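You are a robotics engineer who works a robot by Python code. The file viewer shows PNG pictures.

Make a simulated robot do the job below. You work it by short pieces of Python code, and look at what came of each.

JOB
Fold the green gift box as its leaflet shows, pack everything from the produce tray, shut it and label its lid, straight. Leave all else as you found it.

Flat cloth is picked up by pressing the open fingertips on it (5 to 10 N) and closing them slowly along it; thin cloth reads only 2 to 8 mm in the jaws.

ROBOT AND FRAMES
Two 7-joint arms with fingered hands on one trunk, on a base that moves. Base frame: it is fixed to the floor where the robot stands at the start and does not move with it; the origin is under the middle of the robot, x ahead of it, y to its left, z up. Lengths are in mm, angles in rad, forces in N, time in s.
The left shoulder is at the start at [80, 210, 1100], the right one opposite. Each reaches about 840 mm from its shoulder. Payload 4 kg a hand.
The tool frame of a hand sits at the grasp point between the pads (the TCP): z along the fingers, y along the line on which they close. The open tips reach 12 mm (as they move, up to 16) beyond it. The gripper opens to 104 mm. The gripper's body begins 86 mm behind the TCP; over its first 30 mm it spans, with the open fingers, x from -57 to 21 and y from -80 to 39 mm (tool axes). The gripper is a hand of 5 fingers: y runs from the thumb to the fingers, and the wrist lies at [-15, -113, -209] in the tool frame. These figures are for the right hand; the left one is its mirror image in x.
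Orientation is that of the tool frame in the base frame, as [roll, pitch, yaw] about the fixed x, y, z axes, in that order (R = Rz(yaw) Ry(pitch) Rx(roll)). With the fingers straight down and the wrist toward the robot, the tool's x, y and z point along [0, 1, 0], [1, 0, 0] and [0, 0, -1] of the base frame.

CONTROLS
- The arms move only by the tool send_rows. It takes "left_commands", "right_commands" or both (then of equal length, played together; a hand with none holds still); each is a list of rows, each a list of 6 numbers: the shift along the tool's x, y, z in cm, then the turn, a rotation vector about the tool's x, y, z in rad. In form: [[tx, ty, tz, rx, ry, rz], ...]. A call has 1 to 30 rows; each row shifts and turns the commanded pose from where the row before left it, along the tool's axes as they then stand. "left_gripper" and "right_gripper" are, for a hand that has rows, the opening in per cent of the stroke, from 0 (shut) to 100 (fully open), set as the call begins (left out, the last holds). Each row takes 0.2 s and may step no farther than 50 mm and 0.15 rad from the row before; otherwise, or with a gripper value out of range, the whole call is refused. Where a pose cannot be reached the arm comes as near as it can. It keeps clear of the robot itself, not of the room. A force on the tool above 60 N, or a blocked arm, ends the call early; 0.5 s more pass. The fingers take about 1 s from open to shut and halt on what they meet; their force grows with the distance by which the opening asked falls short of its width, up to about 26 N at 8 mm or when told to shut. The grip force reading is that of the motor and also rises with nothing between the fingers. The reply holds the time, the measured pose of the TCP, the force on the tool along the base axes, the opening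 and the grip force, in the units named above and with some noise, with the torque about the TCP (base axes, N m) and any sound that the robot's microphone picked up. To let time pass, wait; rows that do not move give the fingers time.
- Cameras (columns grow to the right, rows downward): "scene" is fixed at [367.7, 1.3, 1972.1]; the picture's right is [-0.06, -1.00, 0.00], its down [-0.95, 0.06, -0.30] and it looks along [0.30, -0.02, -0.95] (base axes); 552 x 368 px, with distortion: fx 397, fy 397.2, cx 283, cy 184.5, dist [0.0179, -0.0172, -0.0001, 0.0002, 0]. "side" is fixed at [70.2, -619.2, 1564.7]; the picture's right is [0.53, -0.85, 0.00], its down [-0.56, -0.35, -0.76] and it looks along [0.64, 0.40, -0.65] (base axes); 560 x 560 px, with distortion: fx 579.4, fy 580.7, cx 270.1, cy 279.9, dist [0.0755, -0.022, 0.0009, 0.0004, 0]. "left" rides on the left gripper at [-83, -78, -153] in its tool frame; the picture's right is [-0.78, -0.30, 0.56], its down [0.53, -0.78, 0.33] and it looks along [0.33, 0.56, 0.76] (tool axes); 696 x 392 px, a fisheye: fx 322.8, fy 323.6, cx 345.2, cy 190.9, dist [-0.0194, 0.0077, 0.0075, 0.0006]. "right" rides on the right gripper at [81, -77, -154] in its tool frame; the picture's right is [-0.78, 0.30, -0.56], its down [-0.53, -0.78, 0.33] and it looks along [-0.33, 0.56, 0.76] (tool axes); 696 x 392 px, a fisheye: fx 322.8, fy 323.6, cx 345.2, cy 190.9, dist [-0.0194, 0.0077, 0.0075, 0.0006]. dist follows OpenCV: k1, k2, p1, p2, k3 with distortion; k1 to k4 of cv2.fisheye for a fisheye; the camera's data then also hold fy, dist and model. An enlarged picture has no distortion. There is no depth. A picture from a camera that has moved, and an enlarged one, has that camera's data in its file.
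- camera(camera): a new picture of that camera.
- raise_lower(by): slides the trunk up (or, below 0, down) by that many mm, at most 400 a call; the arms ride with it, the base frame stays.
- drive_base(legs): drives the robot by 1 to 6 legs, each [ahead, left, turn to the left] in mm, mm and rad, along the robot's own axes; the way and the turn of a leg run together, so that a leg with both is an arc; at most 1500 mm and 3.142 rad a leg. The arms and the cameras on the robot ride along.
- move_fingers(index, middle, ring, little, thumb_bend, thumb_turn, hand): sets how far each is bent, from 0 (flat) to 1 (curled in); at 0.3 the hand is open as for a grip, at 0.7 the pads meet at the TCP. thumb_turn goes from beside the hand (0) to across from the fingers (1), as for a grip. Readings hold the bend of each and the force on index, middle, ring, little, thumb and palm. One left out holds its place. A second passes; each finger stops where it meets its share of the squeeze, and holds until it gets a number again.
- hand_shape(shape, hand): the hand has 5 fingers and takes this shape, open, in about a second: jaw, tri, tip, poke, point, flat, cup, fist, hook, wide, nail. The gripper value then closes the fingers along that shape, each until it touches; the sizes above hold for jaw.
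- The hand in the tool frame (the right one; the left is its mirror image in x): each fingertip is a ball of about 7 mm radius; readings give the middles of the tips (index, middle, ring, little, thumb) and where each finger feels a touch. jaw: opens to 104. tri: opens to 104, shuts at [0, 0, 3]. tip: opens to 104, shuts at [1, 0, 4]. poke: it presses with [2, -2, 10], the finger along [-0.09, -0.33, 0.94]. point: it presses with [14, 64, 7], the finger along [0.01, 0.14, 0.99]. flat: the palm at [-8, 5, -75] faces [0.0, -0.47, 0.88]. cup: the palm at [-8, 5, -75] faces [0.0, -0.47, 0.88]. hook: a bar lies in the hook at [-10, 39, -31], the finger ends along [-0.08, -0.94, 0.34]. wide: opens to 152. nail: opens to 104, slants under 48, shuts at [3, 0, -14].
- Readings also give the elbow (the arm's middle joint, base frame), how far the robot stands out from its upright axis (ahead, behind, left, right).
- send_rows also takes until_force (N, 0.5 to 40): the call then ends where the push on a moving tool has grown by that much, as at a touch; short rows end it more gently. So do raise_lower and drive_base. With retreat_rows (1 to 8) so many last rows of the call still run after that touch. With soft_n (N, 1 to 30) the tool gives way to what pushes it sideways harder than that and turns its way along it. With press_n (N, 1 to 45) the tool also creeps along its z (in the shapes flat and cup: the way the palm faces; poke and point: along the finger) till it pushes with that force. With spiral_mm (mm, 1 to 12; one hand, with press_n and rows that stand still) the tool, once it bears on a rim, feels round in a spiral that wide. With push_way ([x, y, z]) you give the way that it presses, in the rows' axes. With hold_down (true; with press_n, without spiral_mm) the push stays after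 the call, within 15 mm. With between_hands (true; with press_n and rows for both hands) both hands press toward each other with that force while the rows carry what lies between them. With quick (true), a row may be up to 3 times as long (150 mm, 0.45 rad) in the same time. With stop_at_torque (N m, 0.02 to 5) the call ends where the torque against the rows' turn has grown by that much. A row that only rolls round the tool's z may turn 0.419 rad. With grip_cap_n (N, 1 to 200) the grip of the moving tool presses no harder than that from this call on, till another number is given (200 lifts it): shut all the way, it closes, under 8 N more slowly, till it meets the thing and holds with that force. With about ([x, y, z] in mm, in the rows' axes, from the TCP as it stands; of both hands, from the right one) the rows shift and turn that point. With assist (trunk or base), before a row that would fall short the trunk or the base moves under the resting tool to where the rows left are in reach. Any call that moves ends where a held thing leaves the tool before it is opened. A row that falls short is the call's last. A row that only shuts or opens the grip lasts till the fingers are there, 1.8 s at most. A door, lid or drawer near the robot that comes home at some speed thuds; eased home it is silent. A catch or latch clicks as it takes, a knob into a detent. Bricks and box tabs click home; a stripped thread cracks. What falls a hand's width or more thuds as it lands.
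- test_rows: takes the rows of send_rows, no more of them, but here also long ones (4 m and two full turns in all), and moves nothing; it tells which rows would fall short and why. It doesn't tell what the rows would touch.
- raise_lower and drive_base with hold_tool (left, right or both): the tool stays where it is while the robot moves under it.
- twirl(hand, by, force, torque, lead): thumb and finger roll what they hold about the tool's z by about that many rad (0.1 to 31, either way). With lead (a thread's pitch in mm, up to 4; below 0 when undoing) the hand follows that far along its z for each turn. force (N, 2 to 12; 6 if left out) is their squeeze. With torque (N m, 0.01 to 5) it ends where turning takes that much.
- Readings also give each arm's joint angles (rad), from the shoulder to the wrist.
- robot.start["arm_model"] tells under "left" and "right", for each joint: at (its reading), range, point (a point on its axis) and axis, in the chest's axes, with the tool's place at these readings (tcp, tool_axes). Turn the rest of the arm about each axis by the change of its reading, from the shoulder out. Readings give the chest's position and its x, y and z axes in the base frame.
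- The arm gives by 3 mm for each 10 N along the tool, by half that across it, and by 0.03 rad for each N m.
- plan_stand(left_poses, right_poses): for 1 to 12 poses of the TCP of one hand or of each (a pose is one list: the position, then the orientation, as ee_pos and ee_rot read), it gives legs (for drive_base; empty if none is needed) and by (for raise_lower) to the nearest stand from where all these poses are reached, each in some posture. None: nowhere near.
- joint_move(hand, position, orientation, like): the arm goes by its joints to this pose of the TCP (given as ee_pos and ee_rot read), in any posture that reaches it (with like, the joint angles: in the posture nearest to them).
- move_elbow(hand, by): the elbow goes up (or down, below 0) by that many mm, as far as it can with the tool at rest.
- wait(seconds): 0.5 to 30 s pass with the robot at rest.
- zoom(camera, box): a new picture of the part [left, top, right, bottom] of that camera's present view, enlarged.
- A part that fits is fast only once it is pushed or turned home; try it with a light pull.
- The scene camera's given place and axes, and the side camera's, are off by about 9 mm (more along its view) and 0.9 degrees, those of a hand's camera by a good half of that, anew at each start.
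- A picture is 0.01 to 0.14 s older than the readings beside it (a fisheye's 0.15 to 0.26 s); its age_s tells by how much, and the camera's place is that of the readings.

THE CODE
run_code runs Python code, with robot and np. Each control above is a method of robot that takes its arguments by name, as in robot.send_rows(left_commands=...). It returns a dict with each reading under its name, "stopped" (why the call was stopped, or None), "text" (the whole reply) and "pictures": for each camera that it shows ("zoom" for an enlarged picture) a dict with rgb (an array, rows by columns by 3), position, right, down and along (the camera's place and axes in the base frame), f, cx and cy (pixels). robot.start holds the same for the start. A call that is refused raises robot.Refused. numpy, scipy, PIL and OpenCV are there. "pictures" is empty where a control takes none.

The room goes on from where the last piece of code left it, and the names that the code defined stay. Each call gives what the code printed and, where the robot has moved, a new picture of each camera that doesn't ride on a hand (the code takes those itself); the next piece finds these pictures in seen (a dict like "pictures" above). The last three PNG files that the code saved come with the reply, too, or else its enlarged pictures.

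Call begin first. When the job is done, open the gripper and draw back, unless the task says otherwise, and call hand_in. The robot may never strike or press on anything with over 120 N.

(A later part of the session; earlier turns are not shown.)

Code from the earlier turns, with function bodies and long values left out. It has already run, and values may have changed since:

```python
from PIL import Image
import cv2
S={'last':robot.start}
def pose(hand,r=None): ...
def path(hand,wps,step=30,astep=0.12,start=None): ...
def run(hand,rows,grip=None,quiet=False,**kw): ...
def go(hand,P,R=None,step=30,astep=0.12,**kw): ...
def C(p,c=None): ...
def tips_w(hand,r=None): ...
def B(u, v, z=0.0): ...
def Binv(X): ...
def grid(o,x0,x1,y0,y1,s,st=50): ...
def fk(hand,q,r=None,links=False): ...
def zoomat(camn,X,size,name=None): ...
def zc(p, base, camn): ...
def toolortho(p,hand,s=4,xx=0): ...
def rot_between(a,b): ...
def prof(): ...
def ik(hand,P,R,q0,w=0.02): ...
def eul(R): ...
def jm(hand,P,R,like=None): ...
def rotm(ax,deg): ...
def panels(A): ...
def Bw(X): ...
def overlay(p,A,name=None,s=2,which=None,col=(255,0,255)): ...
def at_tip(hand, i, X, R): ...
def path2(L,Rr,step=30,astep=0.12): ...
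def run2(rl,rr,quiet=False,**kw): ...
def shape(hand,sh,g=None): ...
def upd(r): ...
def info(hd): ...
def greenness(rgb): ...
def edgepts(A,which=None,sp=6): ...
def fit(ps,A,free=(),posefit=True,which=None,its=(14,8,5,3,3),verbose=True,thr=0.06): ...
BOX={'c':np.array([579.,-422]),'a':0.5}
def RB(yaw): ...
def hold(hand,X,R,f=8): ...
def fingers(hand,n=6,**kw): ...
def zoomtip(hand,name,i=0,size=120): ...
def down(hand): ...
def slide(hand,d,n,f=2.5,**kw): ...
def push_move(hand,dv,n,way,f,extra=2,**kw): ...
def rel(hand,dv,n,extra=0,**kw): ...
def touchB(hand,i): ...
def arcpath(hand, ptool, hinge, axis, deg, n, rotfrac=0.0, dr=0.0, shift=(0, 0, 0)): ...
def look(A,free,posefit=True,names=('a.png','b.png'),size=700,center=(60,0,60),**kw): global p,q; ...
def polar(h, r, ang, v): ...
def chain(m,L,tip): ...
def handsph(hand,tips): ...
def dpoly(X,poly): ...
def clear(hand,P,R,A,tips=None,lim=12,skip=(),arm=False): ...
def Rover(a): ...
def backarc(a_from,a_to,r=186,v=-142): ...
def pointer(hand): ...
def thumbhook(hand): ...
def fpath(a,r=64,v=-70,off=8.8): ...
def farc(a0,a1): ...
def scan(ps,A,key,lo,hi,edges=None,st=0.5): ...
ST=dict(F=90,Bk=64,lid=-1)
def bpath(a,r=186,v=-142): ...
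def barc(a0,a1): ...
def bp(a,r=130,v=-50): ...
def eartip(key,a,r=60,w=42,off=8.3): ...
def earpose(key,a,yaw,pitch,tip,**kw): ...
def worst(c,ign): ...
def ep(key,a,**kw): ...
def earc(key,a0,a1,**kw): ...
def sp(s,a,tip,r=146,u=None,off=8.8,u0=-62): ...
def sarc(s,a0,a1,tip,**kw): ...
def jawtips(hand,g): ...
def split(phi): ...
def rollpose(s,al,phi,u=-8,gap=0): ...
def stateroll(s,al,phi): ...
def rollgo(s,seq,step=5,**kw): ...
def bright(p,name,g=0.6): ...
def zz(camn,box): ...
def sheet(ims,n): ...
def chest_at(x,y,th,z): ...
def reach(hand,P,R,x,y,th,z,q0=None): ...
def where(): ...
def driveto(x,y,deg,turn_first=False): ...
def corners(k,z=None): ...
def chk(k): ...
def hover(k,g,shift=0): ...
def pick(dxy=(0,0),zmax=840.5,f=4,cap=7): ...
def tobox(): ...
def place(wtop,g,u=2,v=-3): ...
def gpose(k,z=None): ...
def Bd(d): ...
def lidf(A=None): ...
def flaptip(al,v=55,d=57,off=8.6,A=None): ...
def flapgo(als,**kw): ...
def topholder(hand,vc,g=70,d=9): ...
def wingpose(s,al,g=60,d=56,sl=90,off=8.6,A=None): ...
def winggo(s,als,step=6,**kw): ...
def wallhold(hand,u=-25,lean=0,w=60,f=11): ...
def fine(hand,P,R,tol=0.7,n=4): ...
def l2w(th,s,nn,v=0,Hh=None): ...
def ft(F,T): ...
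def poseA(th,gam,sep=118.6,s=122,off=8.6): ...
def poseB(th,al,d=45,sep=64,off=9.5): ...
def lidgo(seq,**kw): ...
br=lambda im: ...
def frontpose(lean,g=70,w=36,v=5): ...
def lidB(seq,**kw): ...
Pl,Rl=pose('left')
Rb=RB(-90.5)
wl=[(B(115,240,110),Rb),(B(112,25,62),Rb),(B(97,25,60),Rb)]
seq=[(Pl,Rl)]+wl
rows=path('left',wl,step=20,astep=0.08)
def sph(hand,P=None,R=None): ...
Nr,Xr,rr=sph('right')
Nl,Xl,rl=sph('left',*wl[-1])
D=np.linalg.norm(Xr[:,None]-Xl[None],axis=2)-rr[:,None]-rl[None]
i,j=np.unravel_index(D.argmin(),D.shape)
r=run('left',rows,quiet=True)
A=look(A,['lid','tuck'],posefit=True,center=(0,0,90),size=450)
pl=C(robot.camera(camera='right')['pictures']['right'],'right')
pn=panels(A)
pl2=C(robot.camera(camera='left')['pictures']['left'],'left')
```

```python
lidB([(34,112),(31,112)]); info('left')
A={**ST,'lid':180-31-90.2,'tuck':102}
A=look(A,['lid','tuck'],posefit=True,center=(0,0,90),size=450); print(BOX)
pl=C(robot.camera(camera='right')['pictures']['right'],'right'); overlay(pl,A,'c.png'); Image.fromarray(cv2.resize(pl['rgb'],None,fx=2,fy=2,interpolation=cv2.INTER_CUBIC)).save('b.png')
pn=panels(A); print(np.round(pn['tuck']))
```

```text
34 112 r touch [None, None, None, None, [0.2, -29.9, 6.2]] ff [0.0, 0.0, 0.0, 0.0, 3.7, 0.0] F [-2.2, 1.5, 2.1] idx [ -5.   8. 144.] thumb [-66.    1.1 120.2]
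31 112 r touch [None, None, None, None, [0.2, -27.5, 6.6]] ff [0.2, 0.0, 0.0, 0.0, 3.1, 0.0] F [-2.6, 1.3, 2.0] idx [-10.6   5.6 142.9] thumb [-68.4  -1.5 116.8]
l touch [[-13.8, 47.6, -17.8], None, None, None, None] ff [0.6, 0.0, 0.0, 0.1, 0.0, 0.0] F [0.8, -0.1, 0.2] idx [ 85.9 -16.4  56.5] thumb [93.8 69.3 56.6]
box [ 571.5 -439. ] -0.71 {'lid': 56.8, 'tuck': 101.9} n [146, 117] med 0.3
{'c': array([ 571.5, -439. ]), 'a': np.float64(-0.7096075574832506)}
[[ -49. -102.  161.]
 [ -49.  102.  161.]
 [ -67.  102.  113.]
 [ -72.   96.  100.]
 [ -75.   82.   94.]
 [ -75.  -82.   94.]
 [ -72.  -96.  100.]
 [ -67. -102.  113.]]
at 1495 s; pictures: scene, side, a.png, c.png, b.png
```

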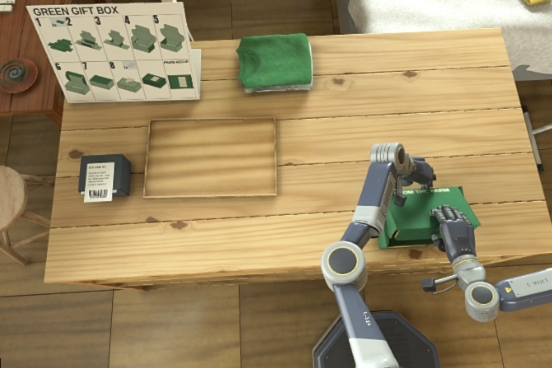

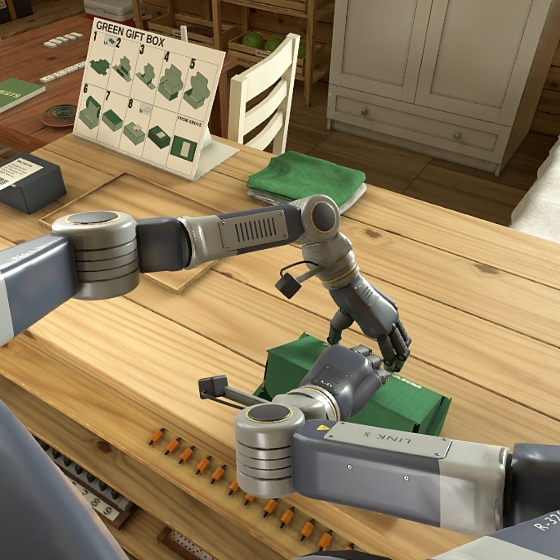

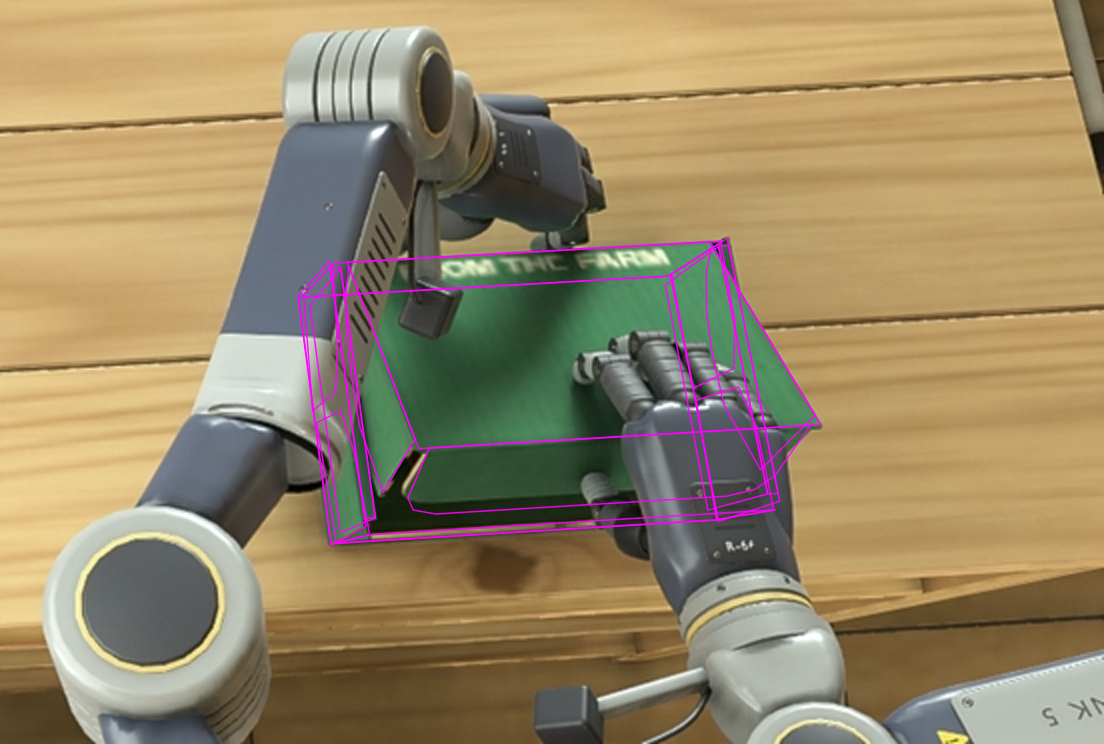

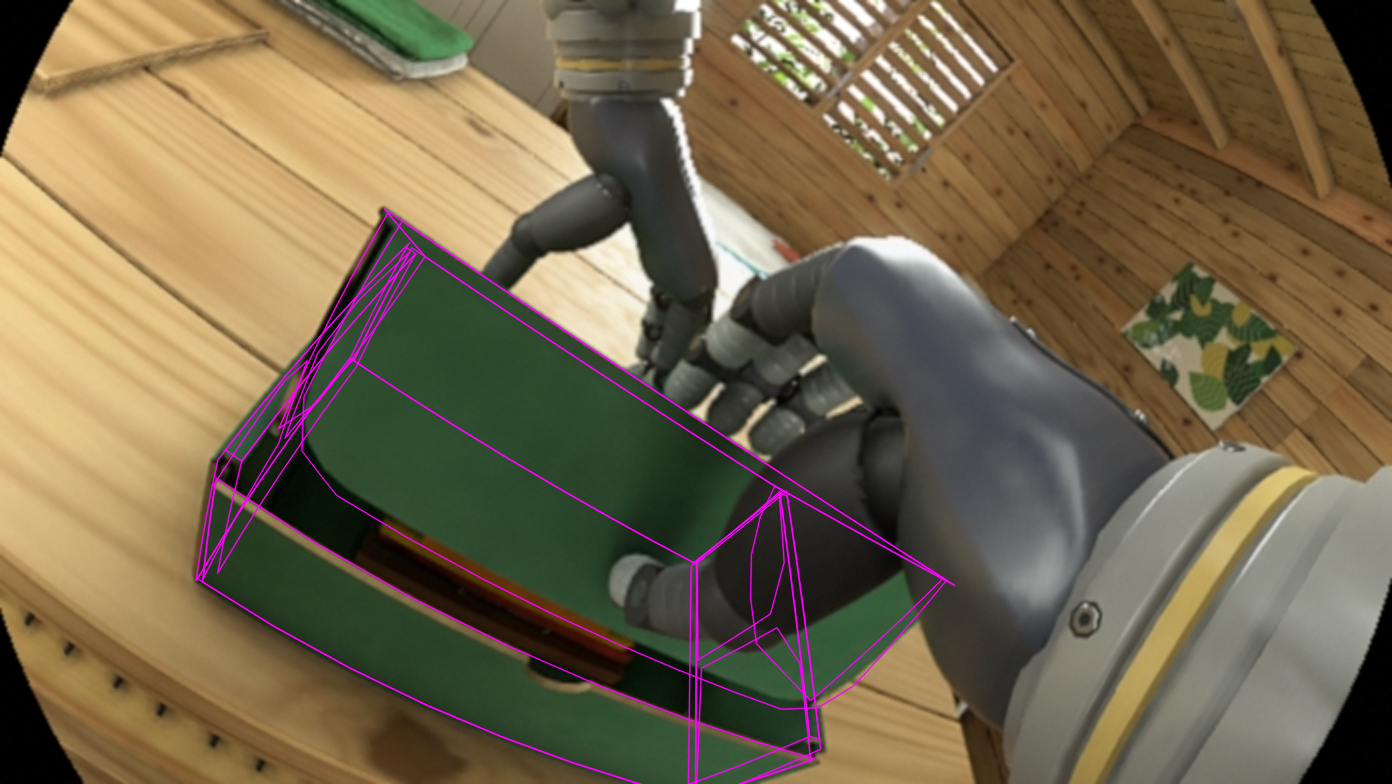

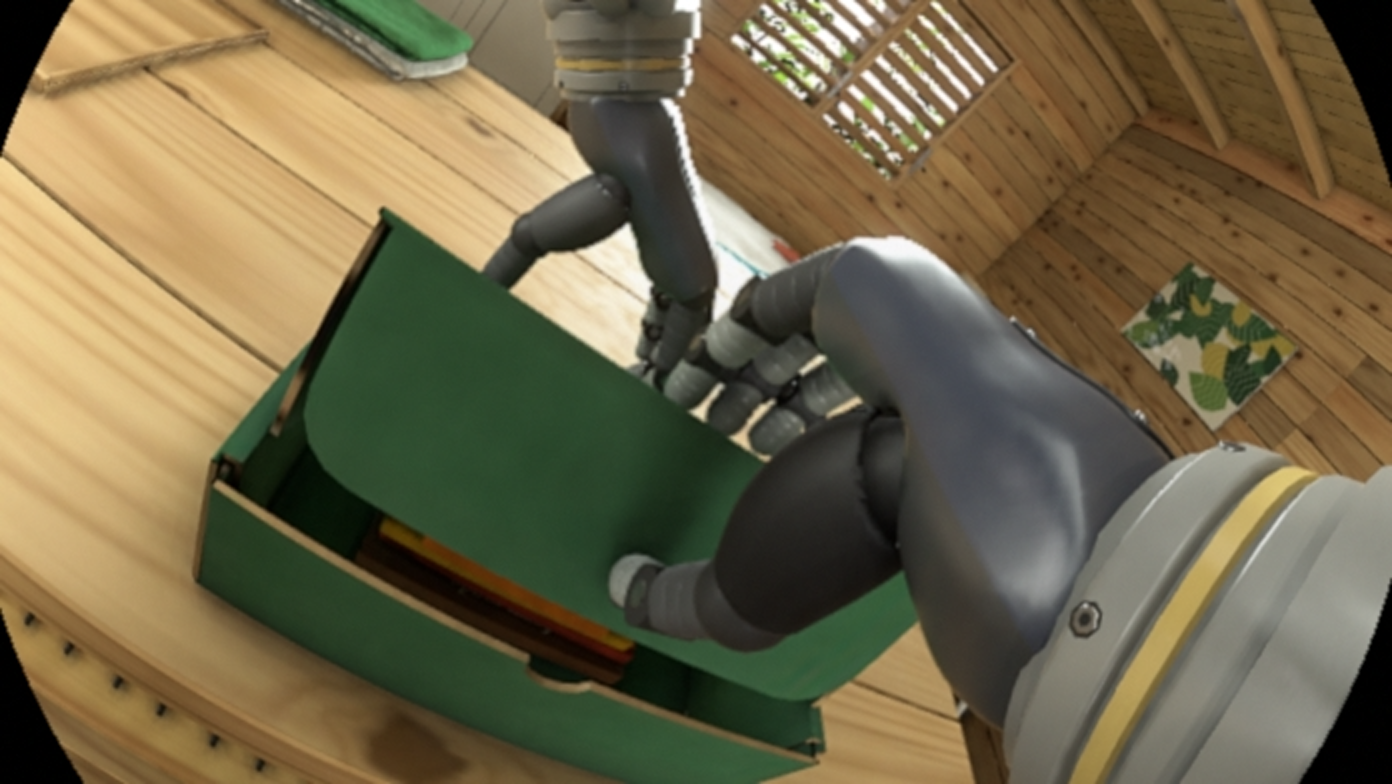

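```python
for th,al in [(27,110),(24,110),(22,110),(20,110)]:
    P,R,g=poseB(th,al); A={**ST,'lid':180-th-90.2,'tuck':103}
    print(th,clear('right',P,R,A,lim=12,skip=('lid','tuck'),arm=True))
lidB([(28,110),(25,110),(22.5,110)]); info('left')
A={**ST,'lid':180-24-90.2,'tuck':103}
A=look(A,['lid','tuck'],posefit=True,center=(0,0,90),size=450); print(BOX)
pl=C(robot.camera(camera='right')['pictures']['right'],'right'); overlay(pl,A,'c.png'); Image.fromarray(cv2.resize(pl['rgb'],None,fx=2,fy=2,interpolation=cv2.INTER_CUBIC)).save('b.png')
pn=panels(A); print(np.round(pn['tuck']))
```

```text
27 {}
24 {'thumb3-F': 11}
22 {'thumb2-F': 10, 'thumb3-F': 6}
20 {'thumb2-F': 5, 'thumb3-F': 0}
28 110 r touch [None, None, None, None, [-0.8, -28.1, 6.8]] ff [0.0, 0.0, 0.0, 0.0, 3.1, 0.0] F [-2.5, -0.4, 0.5] idx [-10.    7.7 137.3] thumb [-67.2   0.3 106.4]
25 110 r touch [[5.4, 28.2, 6.3], [-11.2, 26.9, 7.0], None, None, [-0.4, -27.7, 6.9]] ff [0.4, 0.4, 0.1, 0.1, 2.3, 0.0] F [-1.7, 0.7, 1.3] idx [-15.3   4.4 131.6] thumb [-71.7  -2.   96.5]
22.5 110 r touch [None, [-10.7, 26.3, 6.7], None, None, [-0.8, -28.9, 6.9]] ff [0.2, 0.5, 0.1, 0.0, 2.5, 0.1] F [-2.1, -1.6, 1.3] idx [-20.    7.1 129.5] thumb [-72.3  -0.3  92.1]
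l touch [[-13.8, 47.5, -17.1], None, None, None, None] ff [1.6, 0.0, 0.1, 0.1, 0.0, 0.0] F [1.9, 0.4, 0.2] idx [ 85.1 -19.4  56.6] thumb [93.6 68.8 56.6]
box [ 571.8 -439.2] -0.74 {'lid': 66.1, 'tuck': 93.7} n [151, 194] med 0.5
{'c': array([ 571.8, -439.2]), 'a': np.float64(-0.7364624375778076)}
[[ -60. -102.  140.]
 [ -60.  102.  140.]
 [ -78.  102.   91.]
 [ -83.   96.   78.]
 [ -85.   82.   72.]
 [ -85.  -82.   72.]
 [ -83.  -96.   78.]
 [ -78. -102.   91.]]
at 1497 s; pictures: scene, side, a.png, c.png, b.png
```

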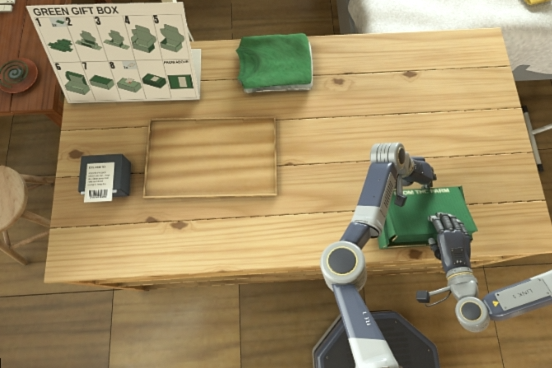

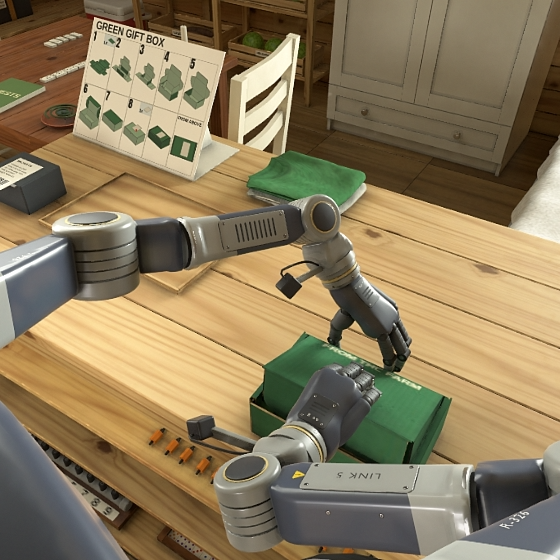

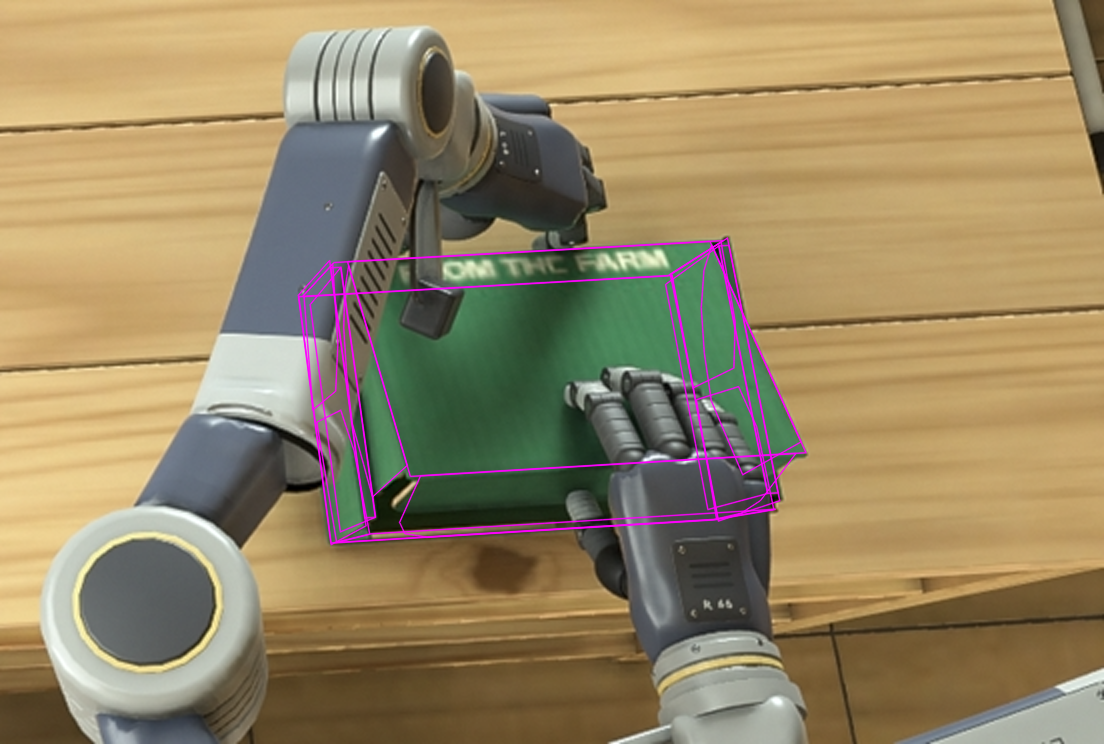

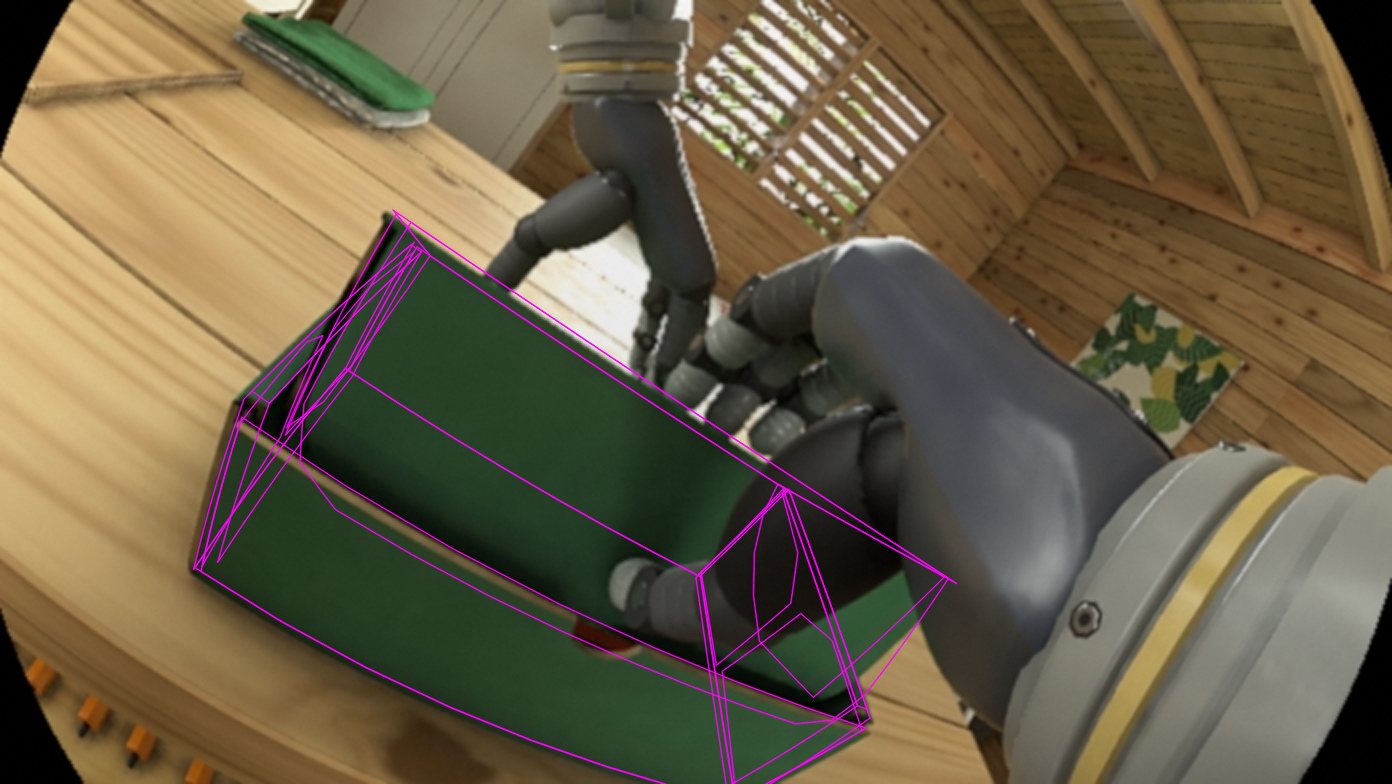

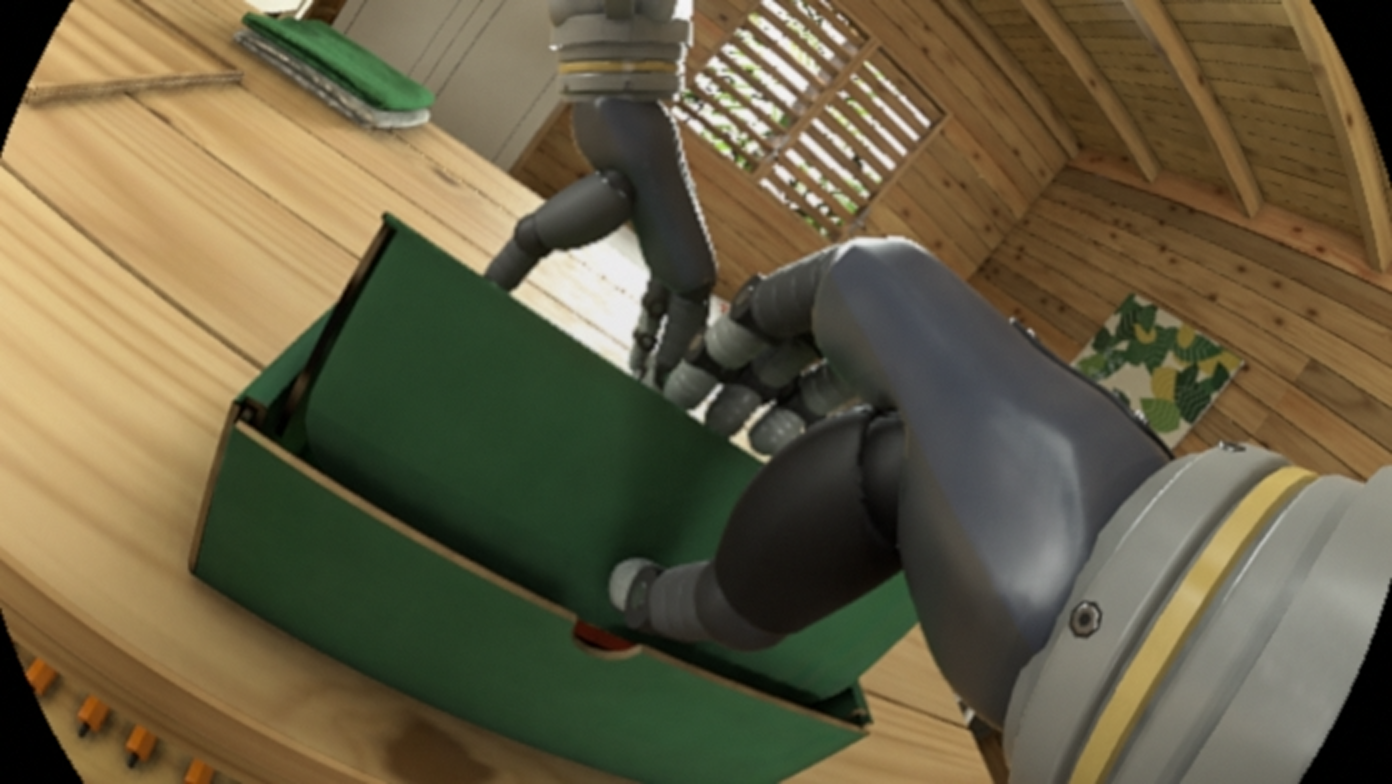

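```python
seq=[(20.5,33,109),(19,42,110),(16.5,52,112),(13.5,62,114),(10,72,116),(6,82,118),(2,92,120),(0,97,120)]
wps=[]
for th,gm,s in seq:
    P,R,g=poseA(th,gm,sep=64,s=s); A={**ST,'lid':180-th-90.2,'tuck':98}; wps.append((P,R))
    print(th,np.round(Binv(P)),clear('right',P,R,A,lim=10,skip=('lid','tuck'),arm=True))
Nl,Xl,rl=sph('left')
for P,R in wps:
    Nr,Xr,rr=sph('right',P,R); D=np.linalg.norm(Xr[:,None]-Xl[None],axis=2)-rr[:,None]-rl[None]; i,j=np.unravel_index(D.argmin(),D.shape); print(round(D.min()),Nr[i],Nl[j],end='; ')
rows=path('right',wps,step=30,astep=0.3); t=robot.test_rows(right_commands=rows)['text']; print(t[:300])
if t.startswith('every'):
    for th,gm,s in seq[:5]:
        P,R,g=poseA(th,gm,sep=64,s=s); r=go('right',P,R,step=4,astep=0.04,quiet=True); print(th,end=' '); info('right')
        if r['stopped'] or np.linalg.norm(r['right_wrist_force'])>6: print('stop',r['stopped']); break
    info('left')
    A={**ST,'lid':180-11-90.2,'tuck':98}
    A=look(A,['lid'],posefit=True,center=(0,0,70),size=450); print(BOX)
    pl=C(robot.camera(camera='right')['pictures']['right'],'right'); Image.fromarray(cv2.resize(pl['rgb'],None,fx=2,fy=2,interpolation=cv2.INTER_CUBIC)).save('c.png')
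```

```text
20.5 [-49.  -0. 110.] {'thumb2-F': 8, 'thumb3-F': 1}
19 [-53.   0. 111.] {'thumb3-F': 5}
16.5 [-59.  -0. 112.] {'thumb3-F': 10}
13.5 [-63.  -0. 110.] {}
10 [-67.   0. 108.] {}
6 [-71.   0. 103.] {}
2 [-74.   0.  99.] {}
0 [-74.  -0.  96.] {}
79 middle2 index1; 78 middle2 index1; 80 middle2 index1; 80 middle1 palm; 79 middle1 index1; 77 middle1 index1; 77 middle1 index1; 76 middle1 index1; every row is in reach
right fingertips at the last pose, as now bent (base frame): [[529.0, -432.0, 908.0], [529.0, -449.0, 908.0], [530.0, -465.0, 911.0], [533.0, -480.0, 923.0], [465.0, -438.0, 917.0]]
20.5 r touch [[5.8, 26.8, 7.6], [-10.9, 27.2, 6.9], None, None, [0.4, -28.0, 6.8]] ff [0.6, 0.9, 0.1, 0.0, 2.5, 0.1] F [-1.8, -0.2, 1.8] idx [-20.8   5.7 126.6] thumb [-73.7  -0.6  89.3]
19 r touch [[6.3, 27.4, 7.8], [-12.7, 30.0, 9.8], None, None, [1.2, -26.0, 6.8]] ff [0.9, 1.5, 0.0, 0.1, 0.7, 0.1] F [0.6, 0.3, 2.2] idx [-24.6   7.1 123.7] thumb [-81.2   1.7  93. ]
16.5 r touch [[4.6, 26.4, 9.1], [-13.4, 31.1, 12.0], None, None, None] ff [0.5, 1.6, 0.1, 0.0, 0.1, 0.0] F [1.8, -0.1, 2.2] idx [-27.5   4.8 118.4] thumb [-87.5  -0.2  95.2]
13.5 r touch [None, [-10.0, 30.2, 11.9], None, None, None] ff [0.0, 1.4, 0.0, 0.0, 0.0, 0.0] F [0.6, -0.5, 1.6] idx [-31.8   6.2 116.5] thumb [-95.6  -0.1 101.3]
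10 r touch [None, [-9.7, 29.6, 12.4], None, None, None] ff [0.0, 1.9, 0.0, 0.0, 0.0, 0.1] F [-1.0, -1.0, 1.4] idx [-33.9   6.1 106.1] thumb [-99.1   0.1  98.1]
l touch [[-15.0, 46.6, -17.5], None, None, None, None] ff [0.7, 0.0, 0.0, 0.1, 0.0, 0.1] F [1.3, -0.6, 0.5] idx [ 86.6 -18.2  55.6] thumb [94.7 68.2 56.5]
box [ 571.1 -440. ] -0.69 {'lid': 79.4} n [157, 160] med 0.4
{'c': array([ 571.1, -440. ]), 'a': np.float64(-0.6852620954825587)}
at 1504 s; pictures: scene, side, a.png, b.png, c.png
```

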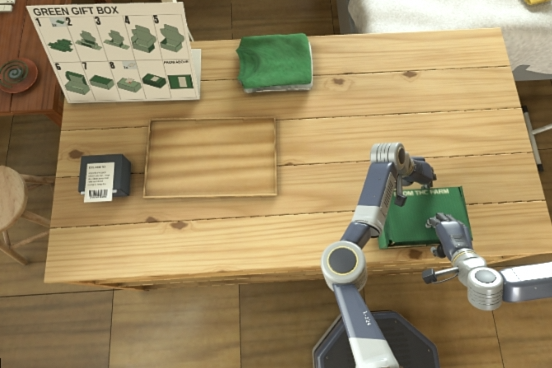

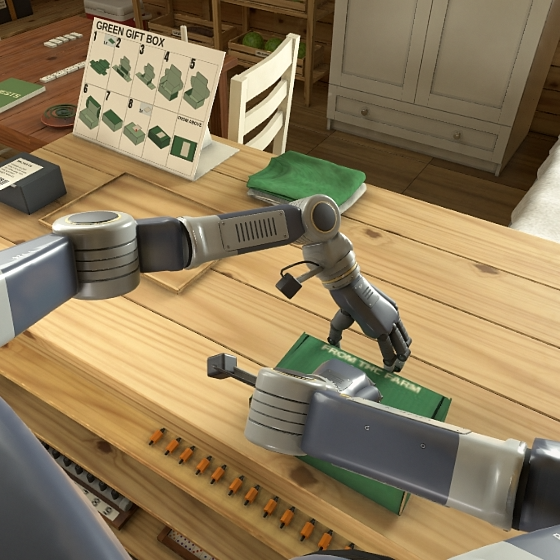

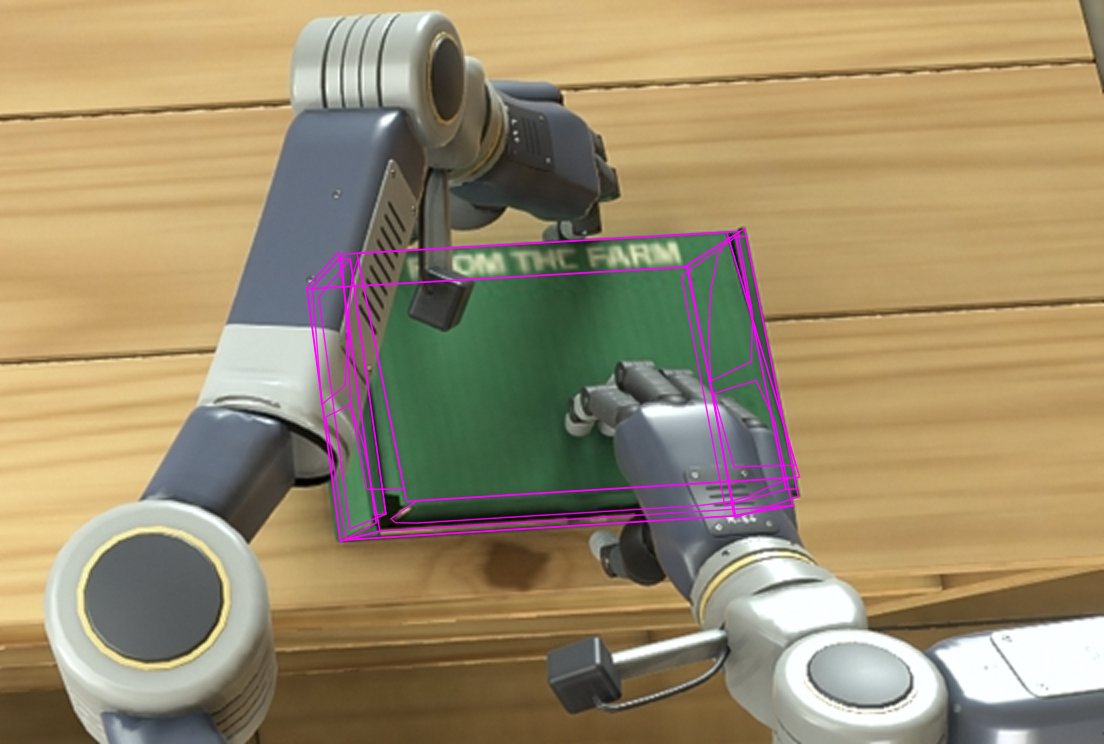

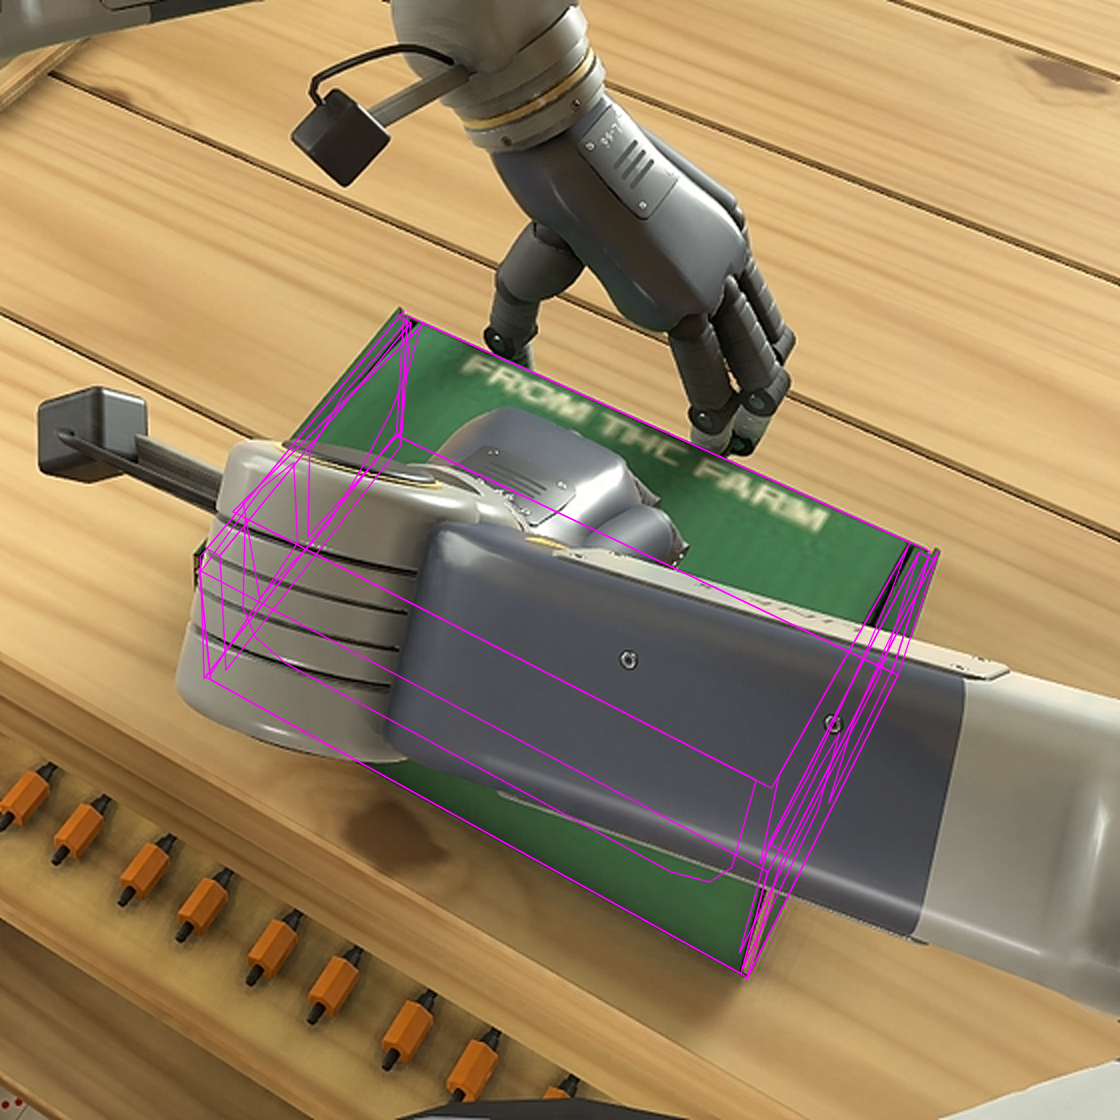

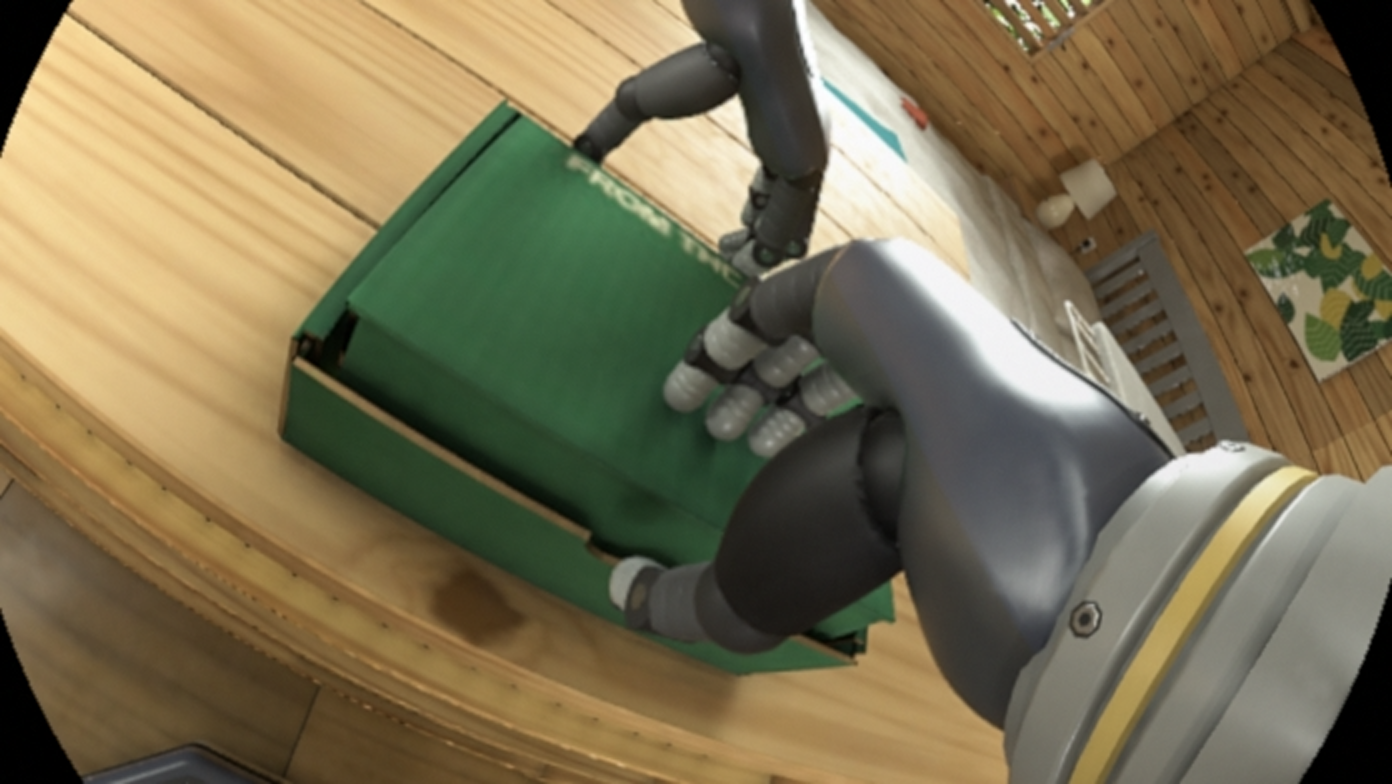

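```python
for th,gm,s in [(6,82,118),(3,90,120),(1,95,120),(0,97,120),(-1,98,120),(-2,99,120),(-3,100,120)]:
    P,R,g=poseA(th,gm,sep=64,s=s); r=go('right',P,R,step=3,astep=0.04,quiet=True); print(th,end=' '); info('right')
    if r['stopped'] or sum(r['right_finger forces'])>4.5: print('stop',r['stopped']); break
info('left')
A={**ST,'lid':90,'tuck':88}
A=look(A,['lid','F'],posefit=True,center=(0,0,70),size=450); print(BOX)
pl=C(robot.camera(camera='right')['pictures']['right'],'right'); Image.fromarray(cv2.resize(pl['rgb'],None,fx=2,fy=2,interpolation=cv2.INTER_CUBIC)).save('c.png')
```

```text
6 r touch [None, [-8.9, 31.4, 12.3], None, None, None] ff [0.2, 1.2, 0.1, 0.1, 0.0, 0.0] F [-0.2, 0.4, 1.3] idx [-39.7   7.3 100.5] thumb [-105.3    0.7   99.4]
3 r touch [[9.8, 34.9, 12.3], None, None, None, None] ff [1.3, 0.0, 0.0, 0.0, 0.0, 0.0] F [0.2, -0.5, 0.1] idx [-41.2   5.6  92.7] thumb [-107.1   -0.7   97. ]
1 r touch [None, [-6.9, 31.1, 11.3], None, None, None] ff [0.0, 0.5, 0.1, 0.0, 0.1, 0.1] F [-0.5, -0.7, 0.6] idx [-43.4   6.5  90.9] thumb [-107.3    0.    98.2]
0 r touch [[10.0, 33.5, 11.9], [-7.0, 30.9, 11.9], None, None, None] ff [0.7, 0.3, 0.0, 0.1, 0.0, 0.0] F [-0.7, 0.3, 1.6] idx [-42.6   5.7  90.1] thumb [-106.7    0.9   98.7]
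-1 r touch [[9.8, 35.2, 11.5], None, None, None, None] ff [0.6, 0.0, 0.0, 0.0, 0.0, 0.0] F [0.6, -0.1, 1.1] idx [-43.9   4.2  86.8] thumb [-108.3   -2.3   95.3]
-2 r touch [[10.1, 32.9, 12.1], None, None, None, None] ff [3.4, 0.0, 0.1, 0.1, 0.0, 0.0] F [-0.3, -1.3, 3.2] idx [-42.9   6.1  84.8] thumb [-106.6    0.1   94. ]
-3 r touch [[10.0, 33.1, 12.0], None, None, None, None] ff [10.5, 0.2, 0.0, 0.0, 0.0, 0.1] F [-0.1, -1.9, 10.0] idx [-41.9   6.3  84. ] thumb [-105.6   -0.3   92.4]
stop None
l touch [[-13.8, 46.8, -16.7], None, None, None, None] ff [0.9, 0.0, 0.1, 0.0, 0.0, 0.1] F [1.4, 0.3, 0.8] idx [ 87.2 -15.8  56.1] thumb [94.7 69.9 56.3]
box [ 570.9 -439.9] -0.7 {'lid': 94.2, 'F': 83.6} n [145, 145] med 0.27
{'c': array([ 570.9, -439.9]), 'a': np.float64(-0.6980071329630876)}
at 1510 s; pictures: scene, side, a.png, b.png, c.png
```

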